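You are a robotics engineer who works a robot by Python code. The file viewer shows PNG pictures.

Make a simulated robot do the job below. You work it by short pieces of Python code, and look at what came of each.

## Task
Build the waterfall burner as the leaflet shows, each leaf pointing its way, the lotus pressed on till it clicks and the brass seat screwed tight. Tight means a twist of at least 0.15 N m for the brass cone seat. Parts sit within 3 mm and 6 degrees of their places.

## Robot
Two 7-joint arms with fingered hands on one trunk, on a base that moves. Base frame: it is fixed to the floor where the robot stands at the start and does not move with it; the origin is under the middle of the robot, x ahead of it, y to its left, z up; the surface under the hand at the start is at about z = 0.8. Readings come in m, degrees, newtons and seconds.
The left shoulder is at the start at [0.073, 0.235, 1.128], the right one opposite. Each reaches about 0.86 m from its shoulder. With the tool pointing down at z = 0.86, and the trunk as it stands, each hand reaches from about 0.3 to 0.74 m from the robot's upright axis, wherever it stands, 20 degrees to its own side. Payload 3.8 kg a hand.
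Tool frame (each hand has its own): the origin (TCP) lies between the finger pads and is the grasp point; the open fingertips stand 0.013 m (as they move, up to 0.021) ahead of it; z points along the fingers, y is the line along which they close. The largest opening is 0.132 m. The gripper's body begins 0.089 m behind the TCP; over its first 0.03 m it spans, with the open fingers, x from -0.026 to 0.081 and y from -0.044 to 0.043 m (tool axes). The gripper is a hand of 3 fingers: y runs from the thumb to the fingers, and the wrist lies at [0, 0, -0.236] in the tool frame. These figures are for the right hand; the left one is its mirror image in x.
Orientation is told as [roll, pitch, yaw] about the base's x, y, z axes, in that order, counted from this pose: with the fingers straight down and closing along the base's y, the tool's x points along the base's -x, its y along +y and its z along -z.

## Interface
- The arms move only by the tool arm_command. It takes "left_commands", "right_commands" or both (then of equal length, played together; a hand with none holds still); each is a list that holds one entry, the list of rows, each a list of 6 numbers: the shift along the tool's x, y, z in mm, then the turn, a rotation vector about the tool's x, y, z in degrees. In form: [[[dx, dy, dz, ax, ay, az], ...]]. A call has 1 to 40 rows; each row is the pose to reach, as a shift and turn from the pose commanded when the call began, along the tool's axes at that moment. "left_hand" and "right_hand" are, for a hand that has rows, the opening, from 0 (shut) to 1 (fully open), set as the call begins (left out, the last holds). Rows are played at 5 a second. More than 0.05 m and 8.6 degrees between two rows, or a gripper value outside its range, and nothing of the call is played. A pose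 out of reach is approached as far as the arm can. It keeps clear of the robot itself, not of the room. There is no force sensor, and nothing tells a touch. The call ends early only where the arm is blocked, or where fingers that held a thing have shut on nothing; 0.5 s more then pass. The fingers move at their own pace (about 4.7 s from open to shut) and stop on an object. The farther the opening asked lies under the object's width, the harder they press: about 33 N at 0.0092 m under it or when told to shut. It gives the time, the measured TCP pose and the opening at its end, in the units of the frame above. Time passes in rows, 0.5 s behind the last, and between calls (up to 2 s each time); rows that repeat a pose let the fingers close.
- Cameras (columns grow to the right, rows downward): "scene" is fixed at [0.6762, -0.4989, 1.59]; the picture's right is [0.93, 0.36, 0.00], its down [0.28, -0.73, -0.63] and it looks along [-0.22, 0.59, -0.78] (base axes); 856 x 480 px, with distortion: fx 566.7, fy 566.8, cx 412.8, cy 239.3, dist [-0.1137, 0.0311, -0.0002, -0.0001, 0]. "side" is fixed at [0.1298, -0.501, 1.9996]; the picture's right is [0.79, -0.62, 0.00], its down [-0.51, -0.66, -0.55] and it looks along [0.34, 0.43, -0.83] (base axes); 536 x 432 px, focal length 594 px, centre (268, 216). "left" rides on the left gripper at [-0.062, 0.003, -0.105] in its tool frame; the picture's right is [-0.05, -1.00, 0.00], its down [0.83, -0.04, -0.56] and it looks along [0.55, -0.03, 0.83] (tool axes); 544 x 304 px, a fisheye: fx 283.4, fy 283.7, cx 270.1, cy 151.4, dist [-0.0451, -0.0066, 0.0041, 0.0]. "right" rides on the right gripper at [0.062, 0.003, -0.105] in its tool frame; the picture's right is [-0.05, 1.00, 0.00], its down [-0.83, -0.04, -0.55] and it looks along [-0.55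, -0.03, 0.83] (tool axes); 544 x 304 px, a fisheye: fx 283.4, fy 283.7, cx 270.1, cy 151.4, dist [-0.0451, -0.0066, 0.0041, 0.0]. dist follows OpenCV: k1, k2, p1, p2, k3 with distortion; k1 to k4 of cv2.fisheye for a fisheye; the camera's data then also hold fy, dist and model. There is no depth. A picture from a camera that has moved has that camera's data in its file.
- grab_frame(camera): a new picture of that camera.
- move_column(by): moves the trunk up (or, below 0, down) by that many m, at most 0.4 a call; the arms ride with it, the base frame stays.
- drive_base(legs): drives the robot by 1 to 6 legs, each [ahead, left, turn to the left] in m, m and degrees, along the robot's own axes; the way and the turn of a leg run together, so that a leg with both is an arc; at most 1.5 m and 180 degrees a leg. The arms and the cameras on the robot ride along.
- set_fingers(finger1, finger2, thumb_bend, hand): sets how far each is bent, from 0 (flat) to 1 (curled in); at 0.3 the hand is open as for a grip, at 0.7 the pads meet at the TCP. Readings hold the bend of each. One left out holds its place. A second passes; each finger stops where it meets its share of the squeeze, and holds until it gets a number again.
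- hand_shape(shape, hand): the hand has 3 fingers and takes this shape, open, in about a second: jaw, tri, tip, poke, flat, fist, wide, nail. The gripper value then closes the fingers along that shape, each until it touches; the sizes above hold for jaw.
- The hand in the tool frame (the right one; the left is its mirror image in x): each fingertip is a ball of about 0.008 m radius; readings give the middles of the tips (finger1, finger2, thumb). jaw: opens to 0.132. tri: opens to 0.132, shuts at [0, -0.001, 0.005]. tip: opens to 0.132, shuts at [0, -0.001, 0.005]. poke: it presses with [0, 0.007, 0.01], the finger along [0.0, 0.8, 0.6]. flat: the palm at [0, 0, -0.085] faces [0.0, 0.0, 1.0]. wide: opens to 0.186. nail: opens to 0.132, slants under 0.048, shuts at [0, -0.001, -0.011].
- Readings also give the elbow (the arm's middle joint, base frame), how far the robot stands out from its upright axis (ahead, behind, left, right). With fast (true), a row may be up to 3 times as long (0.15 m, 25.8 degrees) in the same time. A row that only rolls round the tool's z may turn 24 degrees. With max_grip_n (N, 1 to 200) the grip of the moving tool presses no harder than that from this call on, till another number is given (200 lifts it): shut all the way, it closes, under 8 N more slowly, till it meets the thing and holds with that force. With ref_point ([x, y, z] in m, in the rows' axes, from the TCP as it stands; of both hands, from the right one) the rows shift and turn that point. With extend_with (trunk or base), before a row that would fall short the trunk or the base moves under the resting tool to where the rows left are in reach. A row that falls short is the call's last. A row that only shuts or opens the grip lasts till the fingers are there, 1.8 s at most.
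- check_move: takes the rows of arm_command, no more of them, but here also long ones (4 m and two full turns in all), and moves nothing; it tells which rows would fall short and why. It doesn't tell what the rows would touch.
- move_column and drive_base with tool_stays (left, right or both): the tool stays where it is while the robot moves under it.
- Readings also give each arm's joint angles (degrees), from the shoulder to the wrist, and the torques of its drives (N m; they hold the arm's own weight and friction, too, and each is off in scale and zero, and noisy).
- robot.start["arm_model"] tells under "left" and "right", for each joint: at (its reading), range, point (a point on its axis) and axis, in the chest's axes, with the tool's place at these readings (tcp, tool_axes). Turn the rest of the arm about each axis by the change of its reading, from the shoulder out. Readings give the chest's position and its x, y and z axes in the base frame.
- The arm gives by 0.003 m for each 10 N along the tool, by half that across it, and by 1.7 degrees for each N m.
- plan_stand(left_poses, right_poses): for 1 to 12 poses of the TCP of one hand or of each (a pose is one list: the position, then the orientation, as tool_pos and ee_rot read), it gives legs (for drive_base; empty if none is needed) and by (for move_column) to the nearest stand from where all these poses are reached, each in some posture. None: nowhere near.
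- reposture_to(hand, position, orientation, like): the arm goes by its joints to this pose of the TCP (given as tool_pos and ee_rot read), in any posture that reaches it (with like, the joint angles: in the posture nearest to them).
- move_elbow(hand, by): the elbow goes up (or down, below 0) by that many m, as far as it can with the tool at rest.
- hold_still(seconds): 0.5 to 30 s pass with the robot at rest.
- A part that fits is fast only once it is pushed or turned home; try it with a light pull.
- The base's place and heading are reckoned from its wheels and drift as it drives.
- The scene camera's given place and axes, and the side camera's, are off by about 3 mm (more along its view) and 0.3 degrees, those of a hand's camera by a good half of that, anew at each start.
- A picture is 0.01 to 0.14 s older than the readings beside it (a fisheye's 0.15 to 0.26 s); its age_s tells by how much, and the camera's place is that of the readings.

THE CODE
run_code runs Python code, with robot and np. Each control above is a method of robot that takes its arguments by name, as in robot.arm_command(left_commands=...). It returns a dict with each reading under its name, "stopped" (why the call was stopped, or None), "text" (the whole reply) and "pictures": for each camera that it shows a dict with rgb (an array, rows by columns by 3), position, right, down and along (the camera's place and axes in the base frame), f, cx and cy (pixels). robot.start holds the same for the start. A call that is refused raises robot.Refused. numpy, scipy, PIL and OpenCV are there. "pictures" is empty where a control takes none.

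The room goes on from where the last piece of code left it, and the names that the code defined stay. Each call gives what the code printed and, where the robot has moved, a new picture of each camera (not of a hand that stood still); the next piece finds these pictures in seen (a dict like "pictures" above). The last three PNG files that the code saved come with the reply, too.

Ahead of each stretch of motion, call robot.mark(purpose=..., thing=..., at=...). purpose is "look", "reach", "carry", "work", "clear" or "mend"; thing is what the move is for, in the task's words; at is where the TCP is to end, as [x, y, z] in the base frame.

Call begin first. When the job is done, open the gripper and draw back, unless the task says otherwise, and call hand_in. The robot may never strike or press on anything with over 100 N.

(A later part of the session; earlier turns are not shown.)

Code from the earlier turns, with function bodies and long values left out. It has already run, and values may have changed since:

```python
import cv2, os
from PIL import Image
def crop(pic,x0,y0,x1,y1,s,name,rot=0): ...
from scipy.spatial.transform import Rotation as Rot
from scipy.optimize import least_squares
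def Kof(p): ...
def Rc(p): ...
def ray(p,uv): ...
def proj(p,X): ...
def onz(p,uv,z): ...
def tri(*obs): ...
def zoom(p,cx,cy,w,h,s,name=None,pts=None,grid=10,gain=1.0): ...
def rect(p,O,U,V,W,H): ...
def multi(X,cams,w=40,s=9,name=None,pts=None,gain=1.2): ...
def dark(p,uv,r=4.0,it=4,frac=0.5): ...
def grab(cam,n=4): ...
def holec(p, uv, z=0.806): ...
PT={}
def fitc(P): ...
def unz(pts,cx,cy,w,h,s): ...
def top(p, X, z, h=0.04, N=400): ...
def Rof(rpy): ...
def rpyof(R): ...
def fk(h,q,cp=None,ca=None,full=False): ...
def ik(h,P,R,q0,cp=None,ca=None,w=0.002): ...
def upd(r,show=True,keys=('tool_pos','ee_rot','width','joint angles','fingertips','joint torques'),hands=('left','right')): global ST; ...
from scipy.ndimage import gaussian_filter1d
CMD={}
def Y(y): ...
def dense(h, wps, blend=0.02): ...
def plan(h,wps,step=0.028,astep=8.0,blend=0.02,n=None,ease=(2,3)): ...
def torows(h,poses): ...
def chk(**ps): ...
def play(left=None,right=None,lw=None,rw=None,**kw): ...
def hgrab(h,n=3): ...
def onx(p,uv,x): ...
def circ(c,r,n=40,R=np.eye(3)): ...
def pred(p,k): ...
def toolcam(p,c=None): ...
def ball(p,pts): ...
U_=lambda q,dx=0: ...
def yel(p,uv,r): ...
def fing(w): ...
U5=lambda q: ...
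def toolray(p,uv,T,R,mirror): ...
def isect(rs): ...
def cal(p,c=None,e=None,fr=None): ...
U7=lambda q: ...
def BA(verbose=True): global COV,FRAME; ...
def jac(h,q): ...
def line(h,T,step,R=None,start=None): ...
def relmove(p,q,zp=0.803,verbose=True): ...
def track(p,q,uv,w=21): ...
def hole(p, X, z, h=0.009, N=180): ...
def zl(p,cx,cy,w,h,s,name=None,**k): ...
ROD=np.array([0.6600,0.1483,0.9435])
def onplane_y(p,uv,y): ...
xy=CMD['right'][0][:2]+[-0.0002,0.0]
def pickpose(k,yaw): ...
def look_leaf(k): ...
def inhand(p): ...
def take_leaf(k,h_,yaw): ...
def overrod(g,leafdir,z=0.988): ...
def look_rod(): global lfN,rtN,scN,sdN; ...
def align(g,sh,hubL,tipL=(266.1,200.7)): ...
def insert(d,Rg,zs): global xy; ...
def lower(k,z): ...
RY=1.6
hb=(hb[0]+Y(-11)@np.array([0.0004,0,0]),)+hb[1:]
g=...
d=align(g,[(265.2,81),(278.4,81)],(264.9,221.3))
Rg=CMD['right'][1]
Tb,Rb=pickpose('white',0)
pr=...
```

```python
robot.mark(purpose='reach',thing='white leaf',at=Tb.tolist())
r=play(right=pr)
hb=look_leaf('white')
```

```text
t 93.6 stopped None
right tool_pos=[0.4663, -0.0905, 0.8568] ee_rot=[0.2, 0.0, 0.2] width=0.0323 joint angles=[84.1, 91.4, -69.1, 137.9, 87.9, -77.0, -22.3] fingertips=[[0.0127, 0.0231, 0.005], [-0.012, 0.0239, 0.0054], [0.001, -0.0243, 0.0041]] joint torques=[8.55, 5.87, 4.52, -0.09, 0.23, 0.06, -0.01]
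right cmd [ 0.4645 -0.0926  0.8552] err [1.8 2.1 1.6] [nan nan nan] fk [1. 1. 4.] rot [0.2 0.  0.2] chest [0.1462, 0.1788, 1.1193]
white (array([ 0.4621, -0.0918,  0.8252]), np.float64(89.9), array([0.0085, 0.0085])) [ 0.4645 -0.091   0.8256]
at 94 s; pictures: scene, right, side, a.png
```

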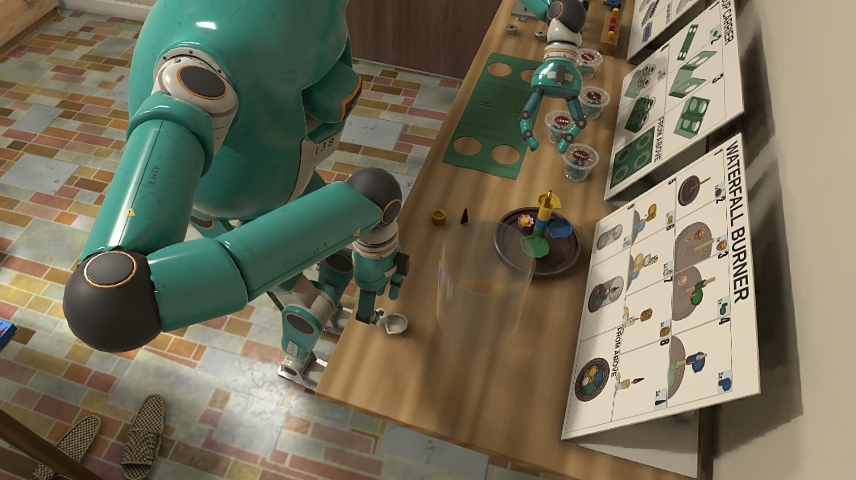

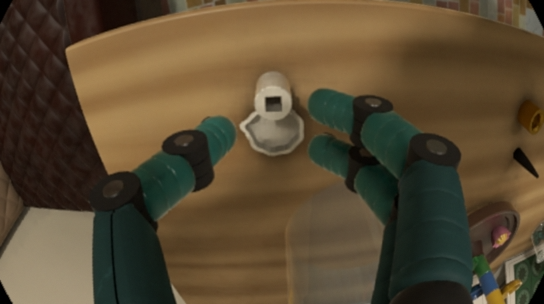

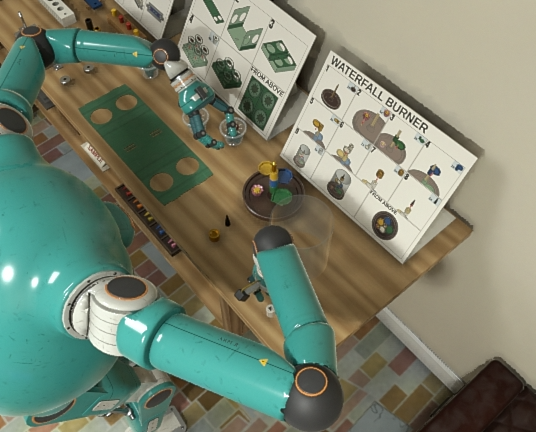

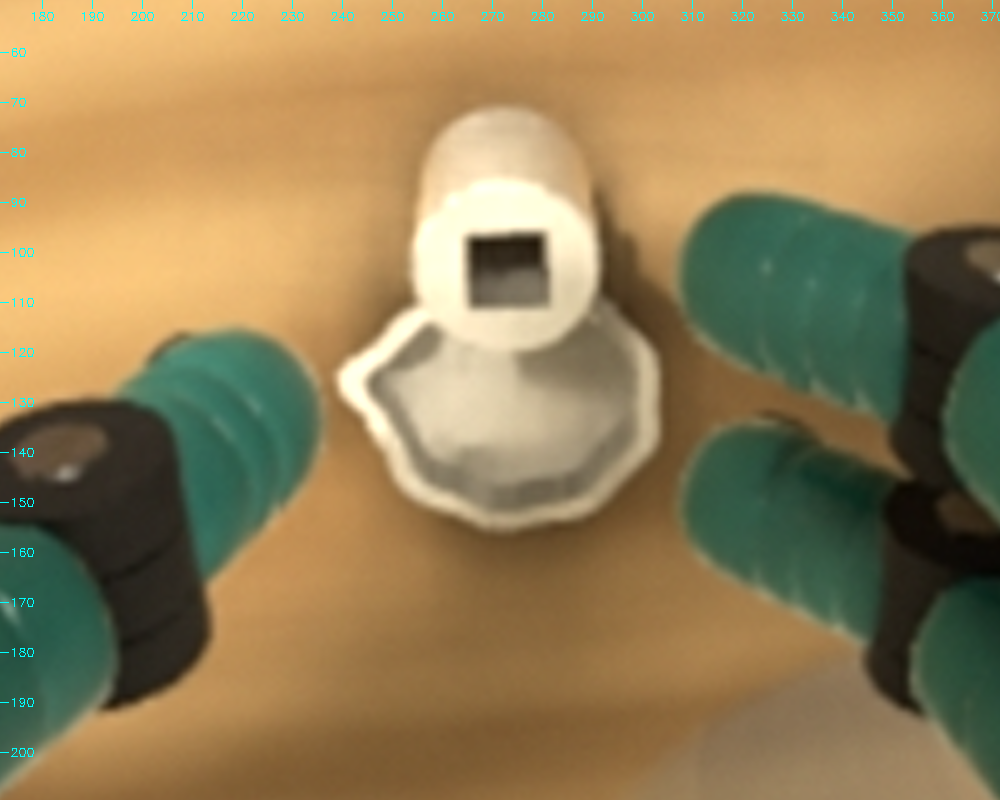

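```python
hb=(hb[0]+np.array([0.0007,0,0]),)+hb[1:]
g=take_leaf('white',hb,0.0)
RODR=np.array([0.6603,0.1467])
if g is not None:
    T,R=CMD['right'];Tg,Rg=overrod(g,-180)
    pr=plan('right',[(T+[0,0,0.045],R),([0.472,-0.06,0.997],Y(-65)),([0.60,0.085,1.006],Y(-142)),(Tg,Rg)],blend=0.022);pr.append(pr[-1])
    if 'every row is in reach' in chk(right=pr)['text']:
        robot.mark(purpose='carry',thing='white leaf',at=Tg.tolist())
        r=play(right=[(T+[0,0,0.002],R)]+pr);g=look_rod()
```

```text
t 95.2 stopped None
right tool_pos=[0.4645, -0.0917, 0.8259] ee_rot=[0.2, 0.0, 0.2] width=0.0323 joint angles=[81.6, 89.7, -73.2, 137.2, 82.2, -73.7, -21.3] fingertips=[[0.0127, 0.0231, 0.005], [-0.012, 0.0239, 0.0054], [0.001, -0.0243, 0.0041]] joint torques=[8.63, 5.81, 4.65, 0.31, 0.14, 0.06, 0.0]
right cmd [ 0.4628 -0.0934  0.8252] err [1.7 1.7 0.7] [nan nan nan] fk [-0.2  0.   1.5] rot [0.2 0.  0.2] chest [0.1458, 0.1785, 1.12]
in hand [0.36 2.34 0.  ] turn 0.1 [0.0087 0.0088]
t 97.1 stopped None
right tool_pos=[0.4645, -0.0917, 0.826] ee_rot=[0.2, 0.0, 0.2] width=0.0137 joint angles=[81.6, 89.7, -73.2, 137.2, 82.2, -73.7, -21.3] fingertips=[[0.0117, 0.0115, 0.0042], [-0.0126, 0.0129, 0.0052], [0.0007, -0.0143, 0.0031]] joint torques=[8.61, 5.5, 4.48, 0.59, 0.21, -0.04, 0.0]
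right cmd [ 0.4628 -0.0934  0.8252] err [1.7 1.7 0.8] [nan nan nan] fk [-0.2  0.   1.5] rot [0.2 0.  0.2] chest [0.1458, 0.1785, 1.12]
in hand [0.77 1.3  0.  ] turn -0.8 [0.0088 0.0087]
{'right': 28} every row is in reach
right fingertips at the last pose, as now bent (base frame): [[0.674, 0.138, 0.985], [0.65, 0.135, 0.984], [0.661, 0.164, 0.986]]
t 103.3 stopped None
right tool_pos=[0.6628, 0.149, 0.9886] ee_rot=[0.0, 0.0, -177.4] width=0.0121 joint angles=[119.6, 40.0, -78.0, 77.3, 102.5, -92.7, 150.9] fingertips=[[0.012, 0.01, 0.0042], [-0.0126, 0.0129, 0.0052], [0.0006, -0.0135, 0.0041]] joint torques=[17.14, 3.78, 6.14, -1.6, 0.02, 0.09, -0.05]
right cmd [0.661 0.148 0.988] err [1.8 1.  0.6] [nan nan nan] fk [0.1 1.1 0.9] rot [0.  0.  0.2] chest [0.1458, 0.1784, 1.12]
in hand [1.12 1.29 0.  ] turn -2.4 [0.0087 0.0087]
at 103 s; pictures: scene, right, side, a.png, b.png
```

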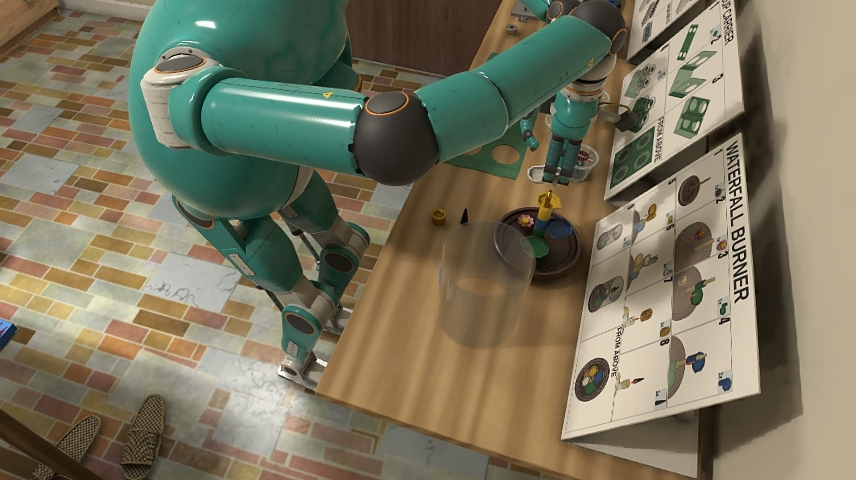

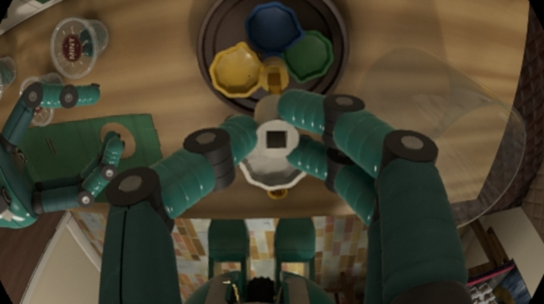

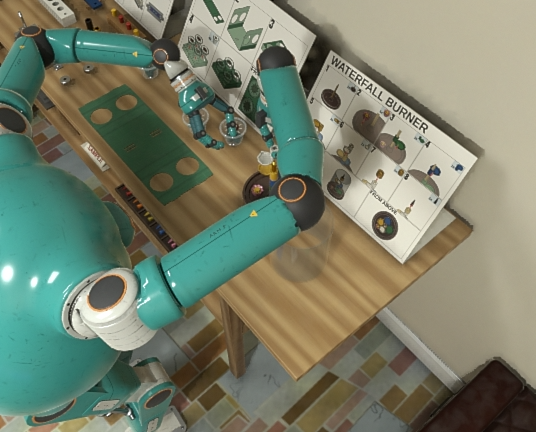

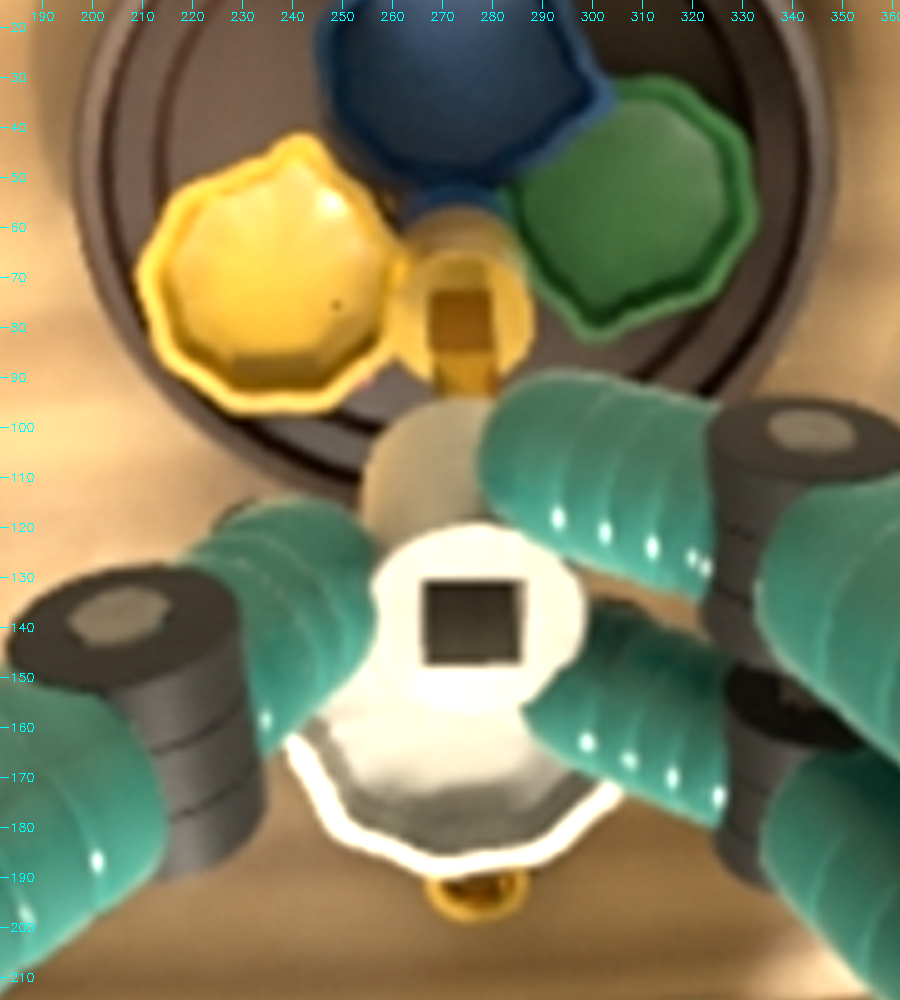

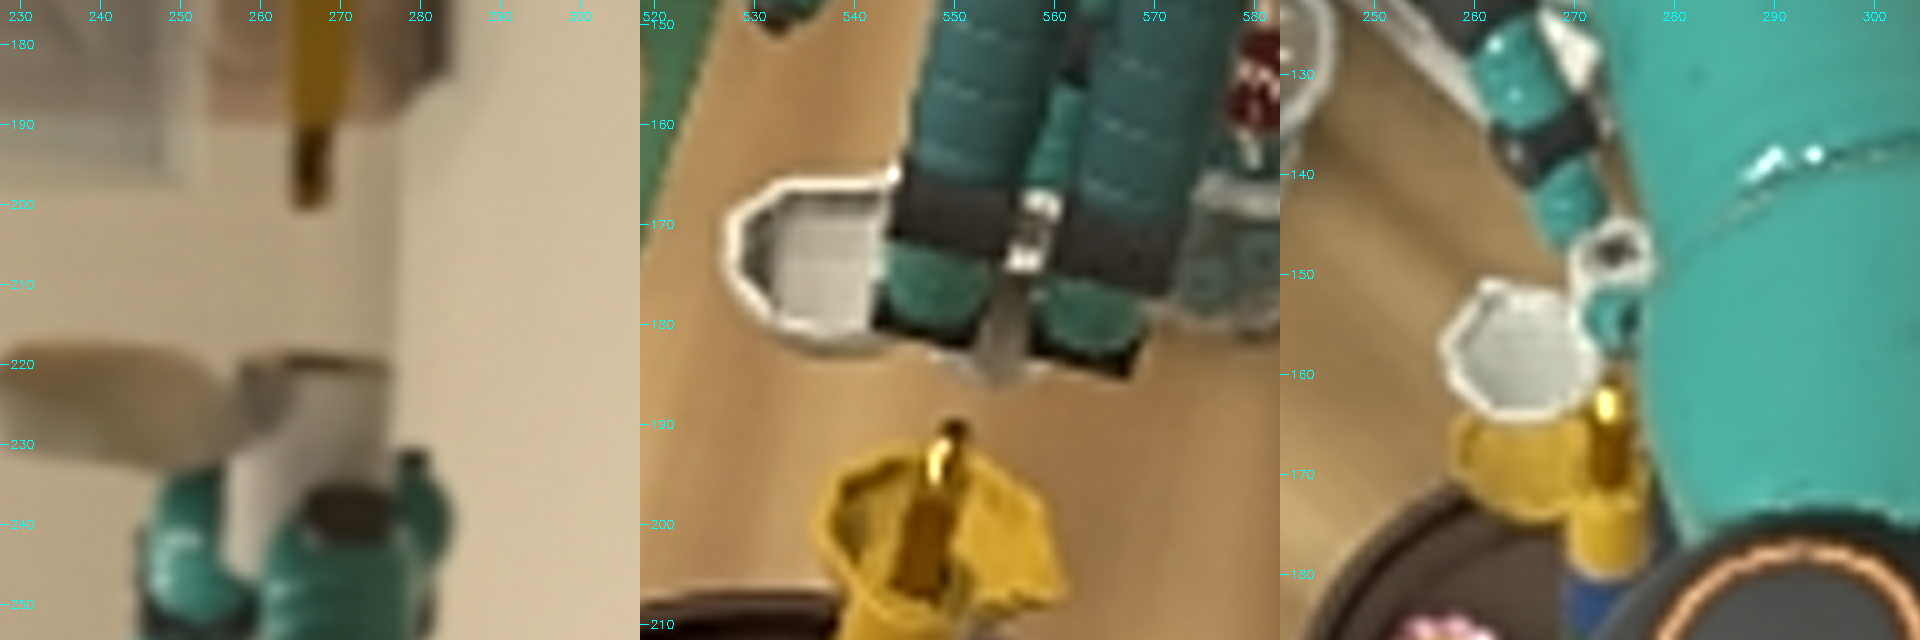

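```python
d=align(g,[(267.8,85),(281,85)],(266.6,220))
if np.linalg.norm(d)<0.0025:
    Rg=Y(-180+RY-g[1]-0.3);insert(d,Rg,(.946,.946))
```

```text
hub [0.66   0.1467 0.988 ] rod [0.6582 0.1459 0.9275] dR [-1.7545 -0.816 ] dL -1.2832552208811299 d [-1.2253 -0.7856] edge -90.25717351427153
t 105.8 stopped None
right tool_pos=[0.6606, 0.1478, 0.9464] ee_rot=[0.2, 0.1, -176.5] width=0.0122 joint angles=[116.3, 40.1, -80.2, 80.0, 100.3, -88.3, 151.2] fingertips=[[0.012, 0.01, 0.0042], [-0.0114, 0.0132, 0.004], [0.0006, -0.0135, 0.0041]] joint torques=[16.63, 3.08, 5.61, -0.29, 0.23, -0.34, -0.05]
right cmd [0.6598 0.1472 0.946 ] err [0.8 0.6 0.4] [nan nan nan] fk [-0.5  0.4  0.3] rot [-0.19 -0.11 -0.2 ] chest [0.1458, 0.1785, 1.1203]
[[-0.3434  0.3039]]
at 106 s; pictures: scene, right, side, a.png
```

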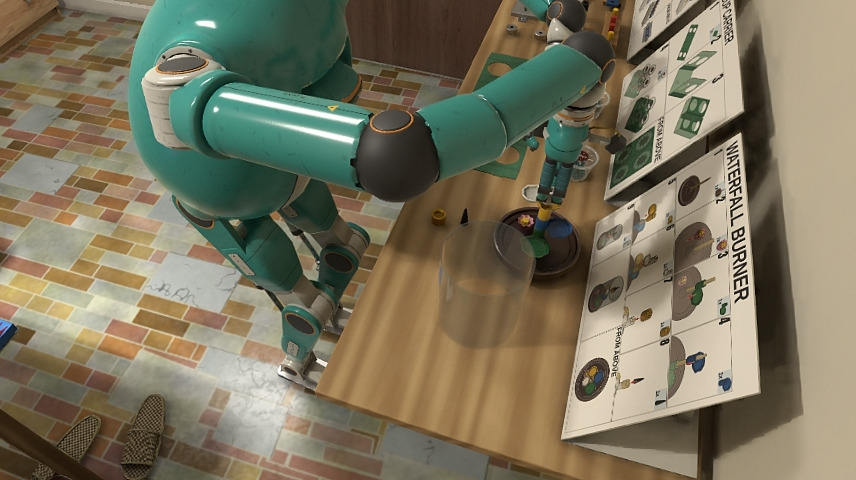

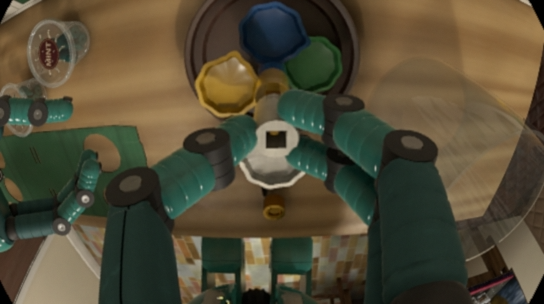

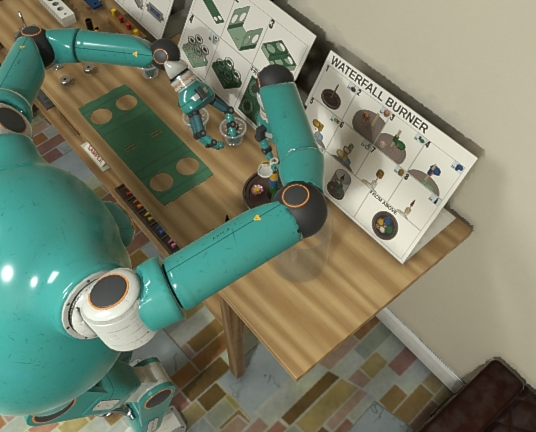

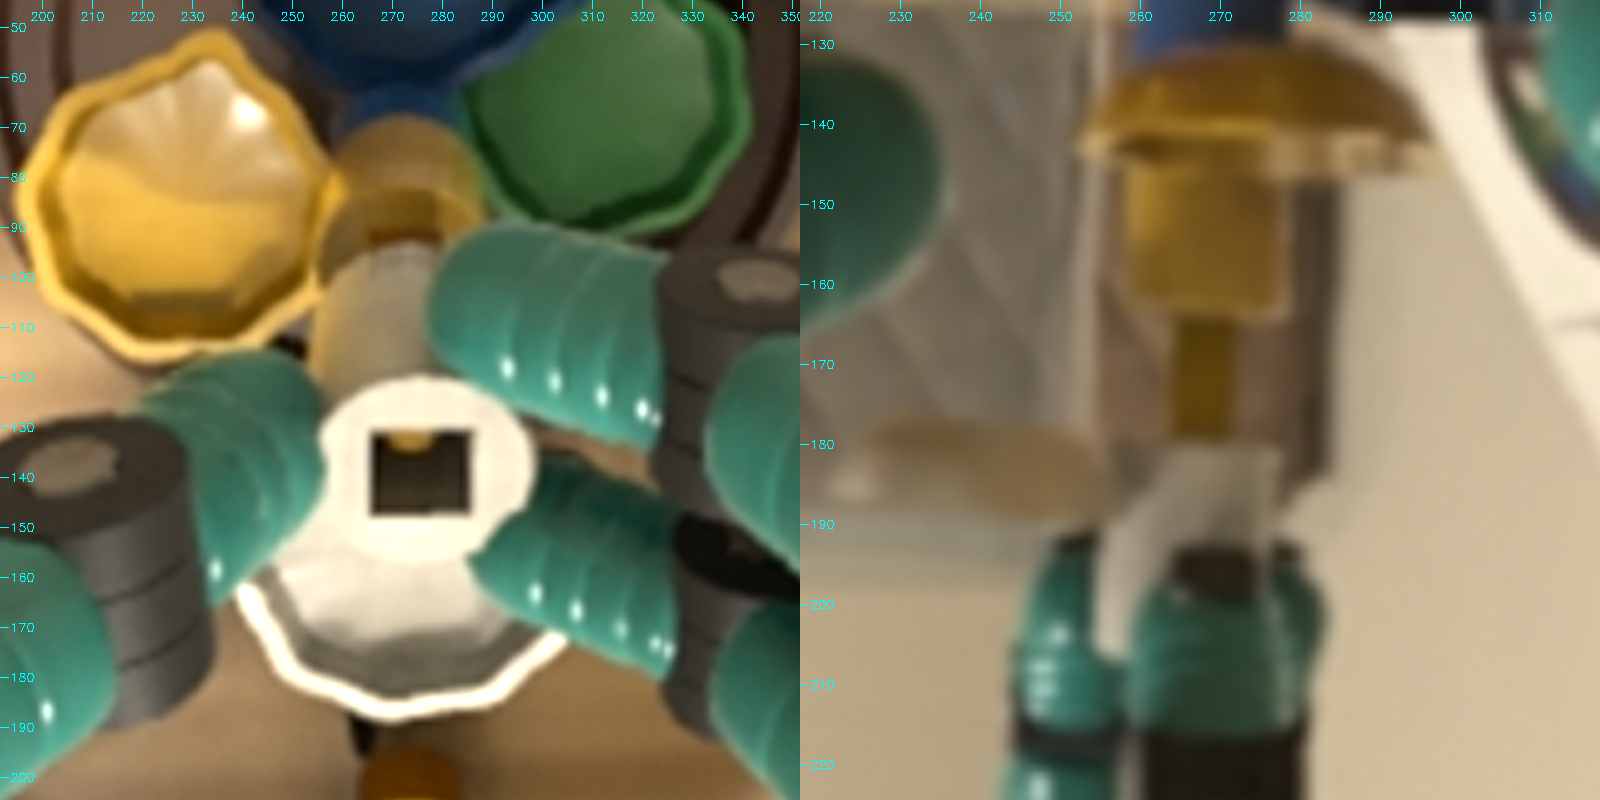

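```python
xy=xy+[0.0004,0]
lower('white',0.9303)
Rg=CMD['right'][1];Rs=Y(10);Ts=np.r_[PT['seat'][:2]-[0.0006,0.0014],0.8175]-Rs@np.array([0,0.001,0])
pr=plan('right',[(np.r_[xy,0.978],Rg),([0.56,0.14,0.975],Y(-95)),(Ts+[0.003,0,0.09],Y(-10)),(Ts+[0,0,0.04],Rs)],blend=0.012);pr.append(pr[-1])
chk(right=pr);print(np.array([np.r_[p,rpyof(R_)[2]] for p,R_ in pr]))
```

```text
t 106.8 stopped None
right tool_pos=[0.6618, 0.1493, 0.9334] ee_rot=[0.2, 0.1, -176.5] width=0.0126 joint angles=[115.1, 39.7, -80.6, 80.1, 99.2, -87.2, 151.3] fingertips=[[0.012, 0.01, 0.0042], [-0.0114, 0.0132, 0.004], [0.0006, -0.0135, 0.0041]] joint torques=[15.46, 3.08, 4.49, -0.26, 0.11, 0.14, 0.07]
right cmd [0.6602 0.1472 0.9303] err [1.6 2.1 3.1] [nan nan nan] fk [0.2 0.7 2.4] rot [-0.19 -0.11 -0.2 ] chest [0.1454, 0.1785, 1.1204]
t 108.0 stopped None
right tool_pos=[0.6609, 0.1498, 0.9309] ee_rot=[0.2, 0.0, -176.4] width=0.0314 joint angles=[114.9, 39.7, -80.7, 80.3, 99.1, -87.1, 151.4] fingertips=[[0.0122, 0.0227, 0.0051], [-0.0125, 0.0232, 0.0041], [0.0, -0.024, 0.0039]] joint torques=[17.21, 4.14, 5.53, -0.81, 0.21, 0.05, -0.06]
right cmd [0.6602 0.1472 0.9303] err [0.7 2.6 0.6] [nan nan nan] fk [-0.8  0.3  0. ] rot [-0.2  -0.01 -0.1 ] chest [0.1457, 0.1785, 1.1203]
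{'right': 29} right hand would fall short: row 26, 27, 28, 29 (row 26: joint 3, 5, 7 at its end (1 is at the shoulder); short by 0.006 m and 141.0 degrees; another posture of the arm reaches the last pose; with extend_with the robot looks for a place from which the rows are in reach)
right fingertips at the last pose, as now bent (base frame): [[0.464, 0.162, 0.853], [0.488, 0.166, 0.853], [0.484, 0.118, 0.854]]
[[   0.6602    0.1472    0.9394 -176.3   ]
 [   0.6602    0.1472    0.9576 -176.2999]
 [   0.6561    0.1469    0.9778 -172.9972]
 [   0.6465    0.1463    0.9776 -165.2101]
 [   0.6369    0.1456    0.9773 -157.4229]
 [   0.6273    0.1449    0.977  -149.6358]
 [   0.6177    0.1442    0.9767 -141.8487]
 [   0.6081    0.1435    0.9764 -134.0616]
 [   0.5985    0.1428    0.9762 -126.2745]
 [   0.5889    0.1421    0.9759 -118.4874]
 [   0.5793    0.1414    0.9756 -110.7003]
 [   0.5698    0.1407    0.9753 -102.9131]
 [   0.5604    0.1401    0.9745  -95.126 ]
 [   0.553     0.14      0.9689  -87.3389]
 [   0.5458    0.1401    0.9627  -79.5518]
 [   0.5387    0.1401    0.9565  -71.7647]
 [   0.5315    0.1402    0.9504  -63.9776]
 [   0.5244    0.1402    0.9442  -56.1905]
 [   0.5173    0.1403    0.938   -48.4034]
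 [   0.5101    0.1403    0.9318  -40.6162]
 [   0.503     0.1403    0.9256  -32.8291]
 [   0.4958    0.1404    0.9194  -25.042 ]
 [   0.4887    0.1404    0.9133  -17.2549]
 [   0.4823    0.1405    0.9054   -9.4678]
 [   0.4808    0.1405    0.8867   -1.6807]
 [   0.4799    0.1405    0.8721    4.1597]
 [   0.4793    0.1405    0.8624    8.0532]
 [   0.479     0.1405    0.8575   10.    ]
 [   0.479     0.1405    0.8575   10.    ]]
at 108 s; pictures: scene, right, side, b.png
```

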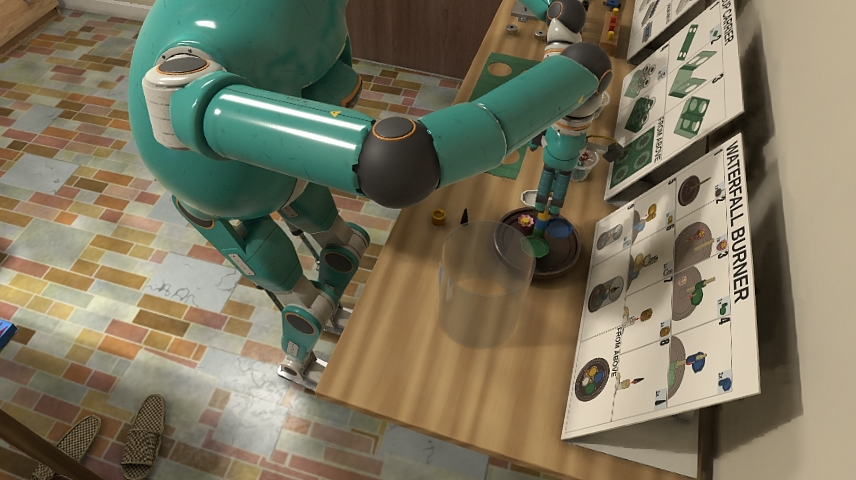

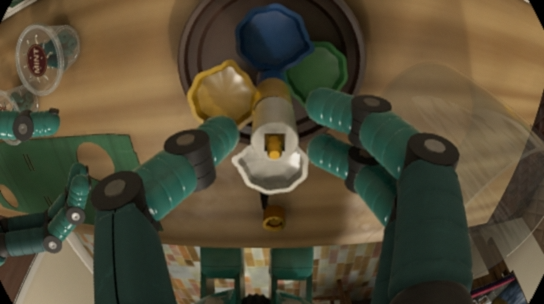

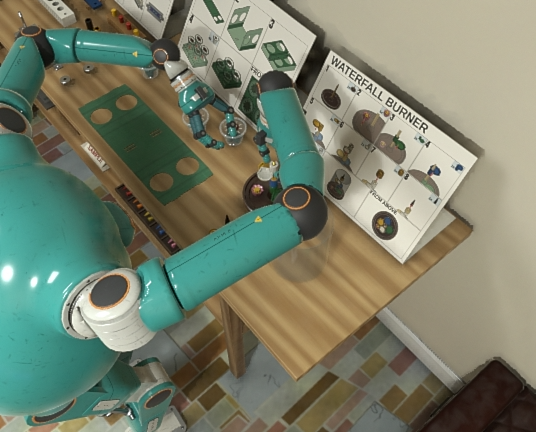

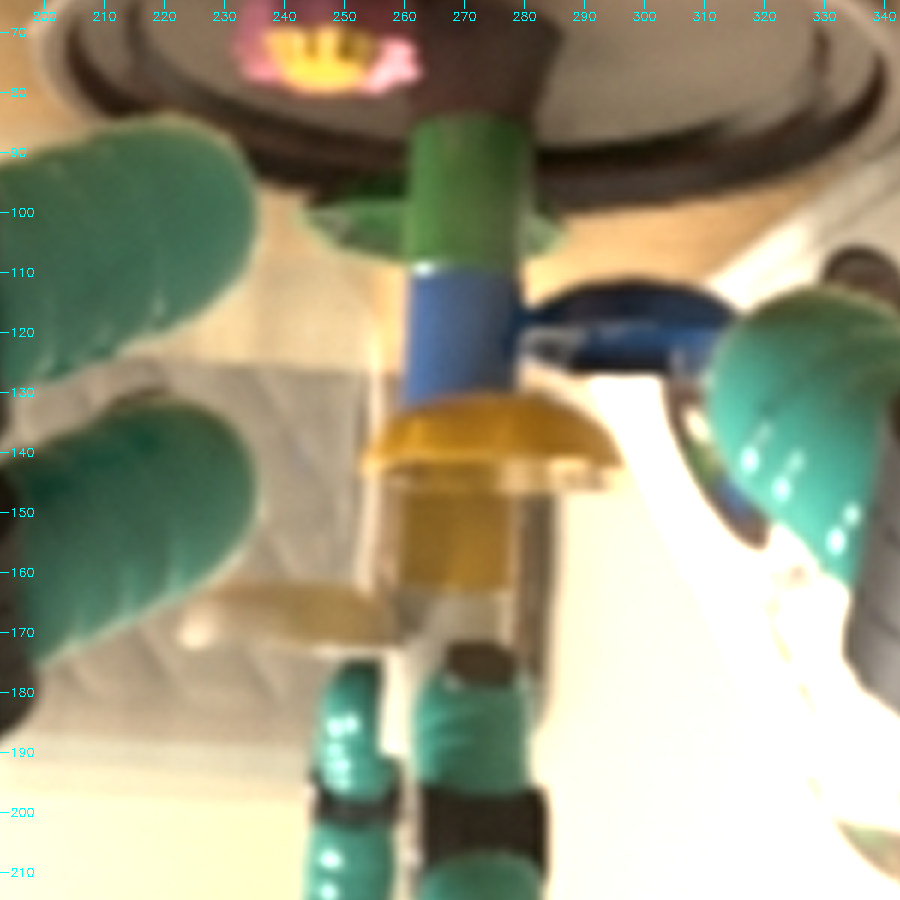

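```python
def torows(h,poses):
    P0_,R0_=CMD[h];out=[];last=np.zeros(3)
    for p,R in poses:
        v=np.degrees(Rot.from_matrix(R0_.T@R).as_rotvec());a=np.linalg.norm(v)
        if a>1e-6:
            v2=v-360*v/a
            if np.linalg.norm(v2-last)<np.linalg.norm(v-last): v=v2
        last=v;out.append([round(float(x),3) for x in np.r_[R0_.T@(p-P0_)*1000,v]])
    return out
if 'every row is in reach' in chk(right=pr)['text']:
    robot.mark(purpose='reach',thing='brass seat',at=Ts.tolist())
    r=play(right=pr,rw=0.036/0.132)
    rtS=hgrab('right');lfS=hgrab('left');scS=grab('scene');sdS=grab('side')
    zoom(rtS,272,115,160,140,7,'a.png',gain=1.6,grid=10,pts=proj(cal(rtS),circ(PT['seat'],0.012)))
    zoom(lfS,268,140,150,150,6,'b.png',grid=10,gain=1.3)
    multi(ROD-[0,0,0.08],[cal(scS),cal(sdS)],100,8,'c.png',gain=1.4)
```

```text
{'right': 29} every row is in reach
right fingertips at the last pose, as now bent (base frame): [[0.464, 0.162, 0.853], [0.488, 0.166, 0.853], [0.484, 0.118, 0.854]]
t 114.0 stopped None
right tool_pos=[0.4793, 0.142, 0.8585] ee_rot=[0.2, 0.0, 10.0] width=0.037 joint angles=[102.2, 44.9, -76.8, 122.5, 86.1, -85.8, -0.2] fingertips=[[0.0112, 0.0262, 0.0052], [-0.0124, 0.0257, 0.0052], [0.0, -0.0275, 0.0045]] joint torques=[13.43, 2.65, 4.92, 0.9, 0.06, 0.09, 0.04]
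right cmd [0.479  0.1405 0.8575] err [0.3 1.5 1. ] [nan nan nan] fk [-1.3  1.1  1.9] rot [0.2  0.03 0.  ] chest [0.146, 0.1785, 1.1195]
at 114 s; pictures: scene, right, side, a.png, b.png, c.png
```

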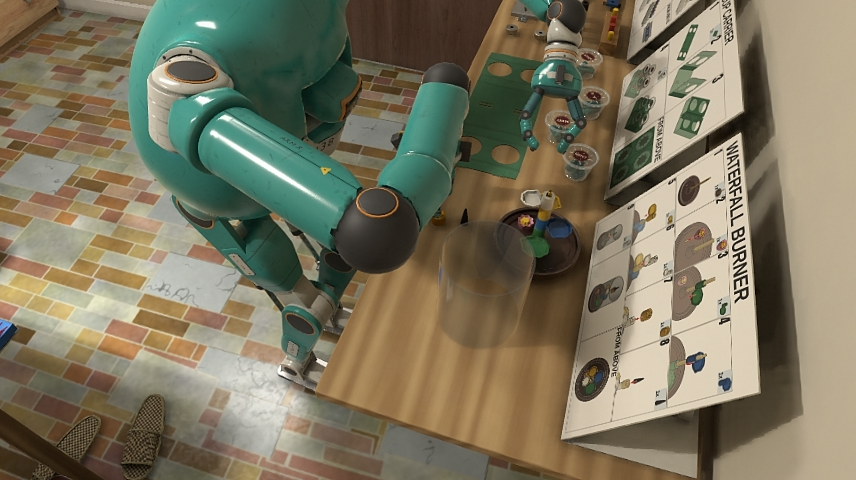

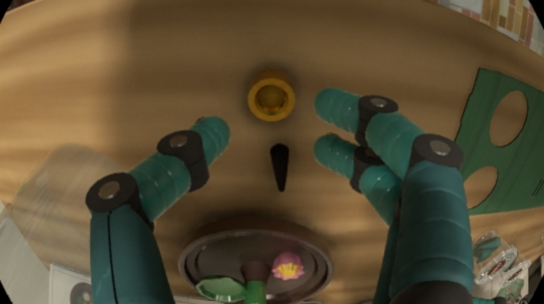

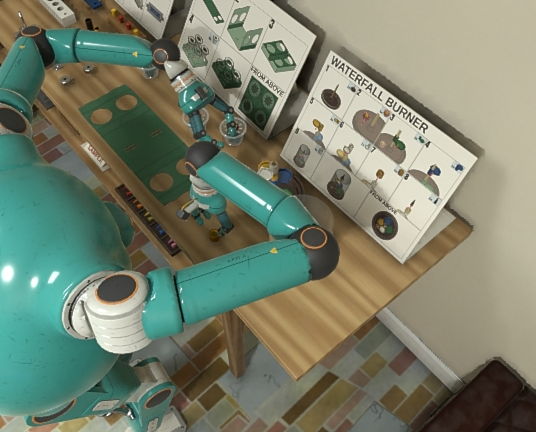

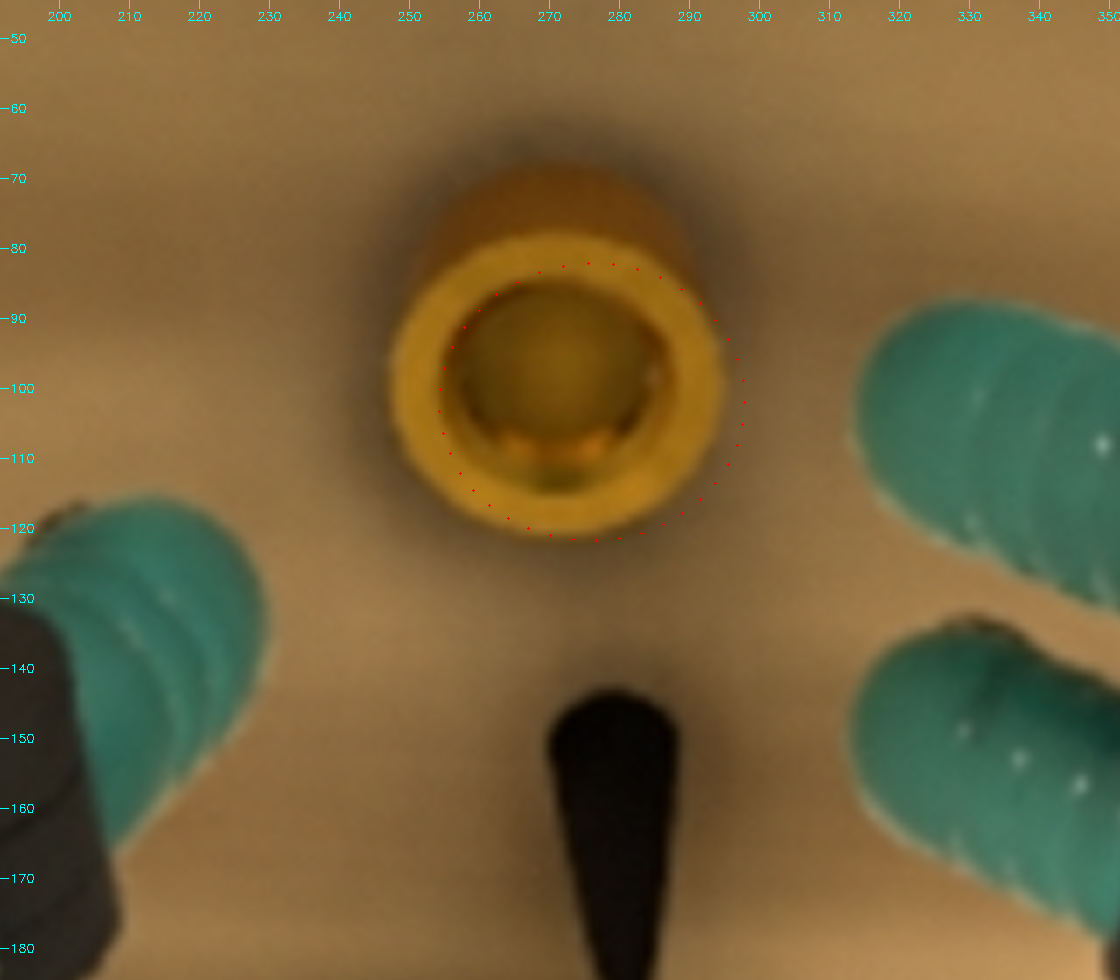

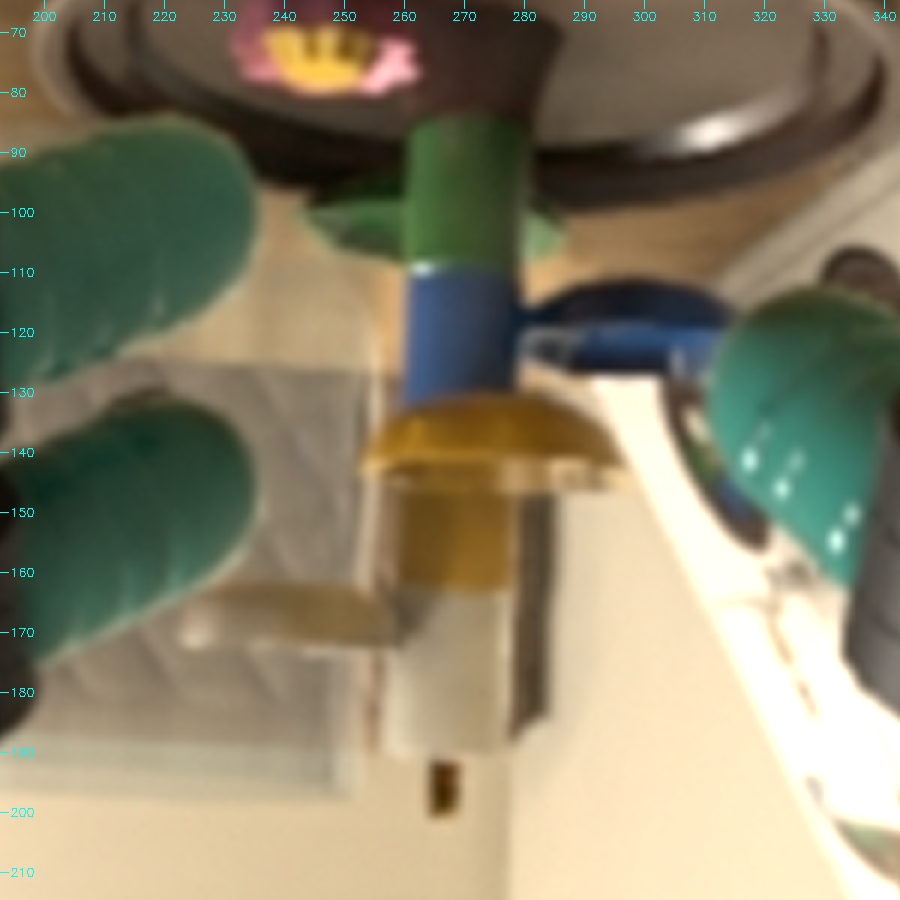

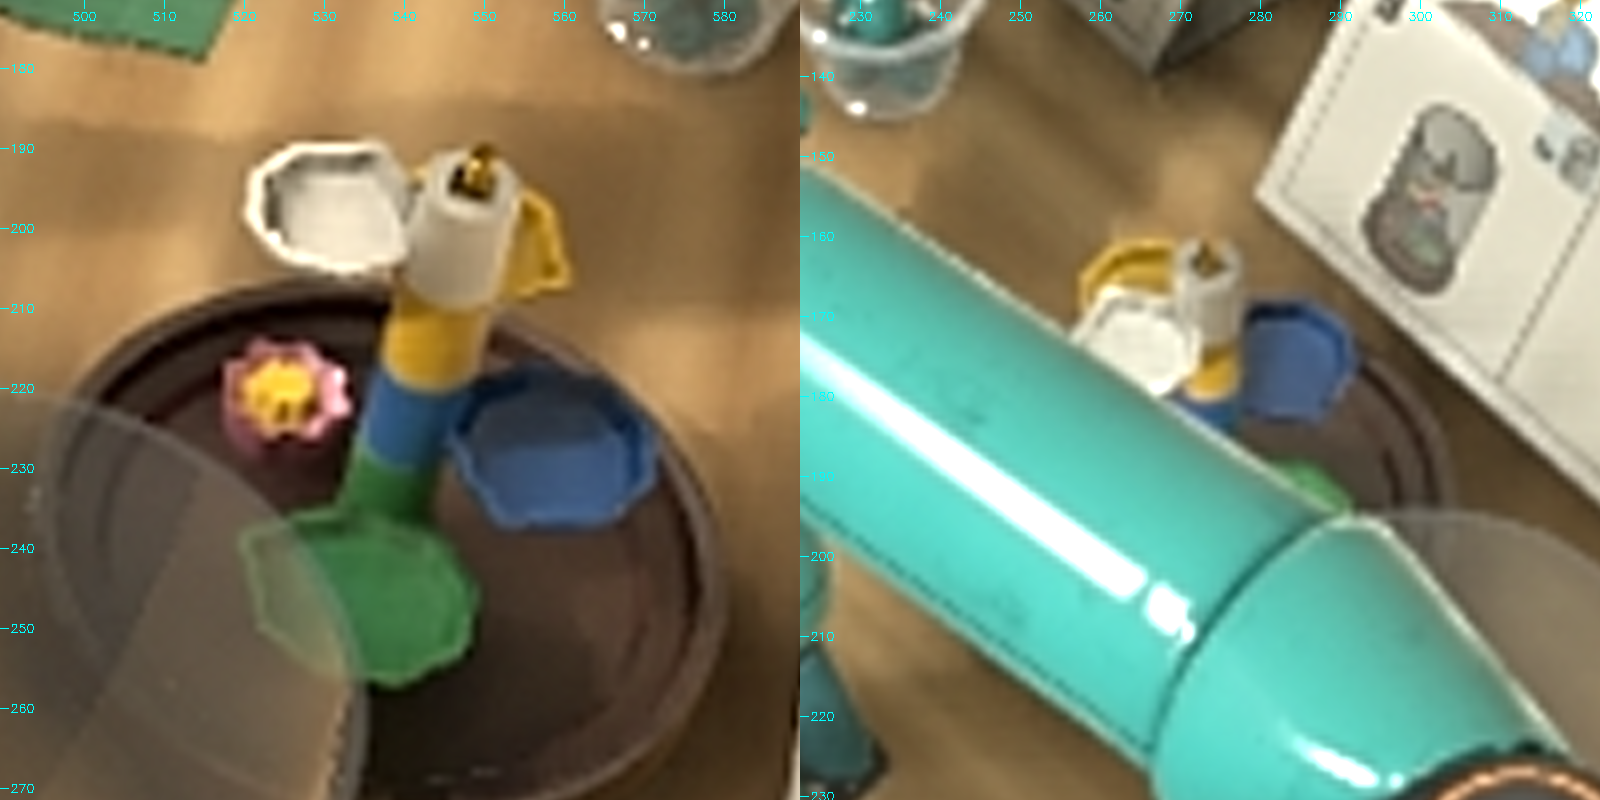

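```python
def ringfit(p,X,z,r,w=0.0015,sign=0,n=72):
    c=np.array(X[:2],float);im=cv2.GaussianBlur(p['rgb'].astype(np.float32),(0,0),0.5)
    for it in range(3):
        t=np.arange(n)*2*np.pi/n;rr=np.linspace(r-w,r+w,41)
        Q=np.stack([c[0]+np.outer(np.cos(t),rr),c[1]+np.outer(np.sin(t),rr),np.full((n,41),z)],-1)
        q=proj(p,Q.reshape(-1,3)).astype(np.float32).reshape(n,41,2);v=cv2.remap(im,q[...,0],q[...,1],cv2.INTER_CUBIC)
        gd=gaussian_filter1d(v,1.5,axis=1,order=1);s=np.linalg.norm(gd,axis=2) if sign==0 else sign*(gd[...,0]+gd[...,1]-gd[...,2]*1.5)
        i=s.argmax(1);P=Q[np.arange(n),i]
        o=least_squares(lambda x:(np.linalg.norm(P[:,:2]-x[:2],axis=1)-x[2])*1000,[*c,r],x_scale=.001,loss='cauchy',f_scale=0.15)
        c=o.x[:2];r=o.x[2]
    return np.r_[c,z],round(r,5),round(np.median(np.abs(o.fun)),2)
e=unz([(390,385),(440,275),(560,230),(675,280),(724,385),(670,495),(556,538),(440,495)],272,115,160,140,7)
c0=fitc(onz(cal(rtS),e,0.8188));print(c0)
s=ringfit(cal(rtS),c0[0],0.8188,c0[1],sign=-1);print(s)
def upcam(p):
    q=dict(toolcam(p));F=np.diag([-1.,1,-1]);q['position']=F@q['position']
    for k in('right','down','along'): q[k]=F@q[k]
    return q
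Ts=np.r_[s[0][:2],0.8172]-Rs@np.array([0,0.001,0])
pr=plan('right',[(Ts,Rs)],step=0.012);pr.append(pr[-1]);play(right=pr)
p=hgrab('right');s1=ringfit(upcam(p),[0,0.001],0.0016,0.013,sign=-1);print(s1)
if np.hypot(s1[0][0],s1[0][1]-0.001)<0.002 and s1[2]<0.2:
    play(right=[(Ts,Rs)]*2,rw=0.0,max_grip_n=16)
q=hgrab('right');s2=ringfit(upcam(q),[0,0.001],0.0016,0.013,sign=-1);print(s2)
Image.fromarray(np.hstack([zoom(x,272,140,160,160,5,gain=1.6) for x in(p,q)])).save('a.png')
l=hgrab('left');zoom(l,115,75,100,80,9,'b.png',grid=10,gain=1.3)
```

```text
(array([0.4786, 0.1399]), np.float64(0.013156546269253267), np.float64(0.00010248100862167366))
(array([0.4785, 0.14  , 0.8188]), np.float64(0.01292), np.float64(0.15))
t 115.4 stopped None
right tool_pos=[0.4804, 0.1408, 0.8185] ee_rot=[0.1, 0.1, 9.9] width=0.037 joint angles=[98.2, 43.8, -80.0, 121.3, 80.4, -83.4, -0.6] fingertips=[[0.0112, 0.0262, 0.0052], [-0.0124, 0.0257, 0.0052], [0.0, -0.0275, 0.0045]] joint torques=[13.64, 2.72, 6.21, 1.64, 0.13, 0.04, -0.02]
right cmd [0.4787 0.139  0.8172] err [1.7 1.8 1.3] [nan nan nan] fk [-0.4  0.2  2.1] rot [ 0.08  0.12 -0.1 ] chest [0.146, 0.1784, 1.1195]
(array([-0.0009,  0.0012,  0.0016]), np.float64(0.01295), np.float64(0.1))
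t 117.3 stopped None
right tool_pos=[0.4804, 0.1409, 0.8187] ee_rot=[0.2, 0.0, 9.9] width=0.0188 joint angles=[98.3, 43.8, -79.9, 121.3, 80.4, -83.4, -0.6] fingertips=[[0.0124, 0.0162, 0.0056], [-0.0121, 0.0169, 0.0045], [0.0001, -0.0172, 0.004]] joint torques=[13.74, 2.93, 5.28, 1.41, 0.05, 0.01, -0.07]
right cmd [0.4787 0.139  0.8172] err [1.7 1.9 1.5] [nan nan nan] fk [0.2 0.8 3.1] rot [ 0.2   0.03 -0.1 ] chest [0.146, 0.1784, 1.1195]
(array([0.0001, 0.0019, 0.0016]), np.float64(0.01322), np.float64(0.11))
at 117 s; pictures: scene, right, side, a.png, b.png
```

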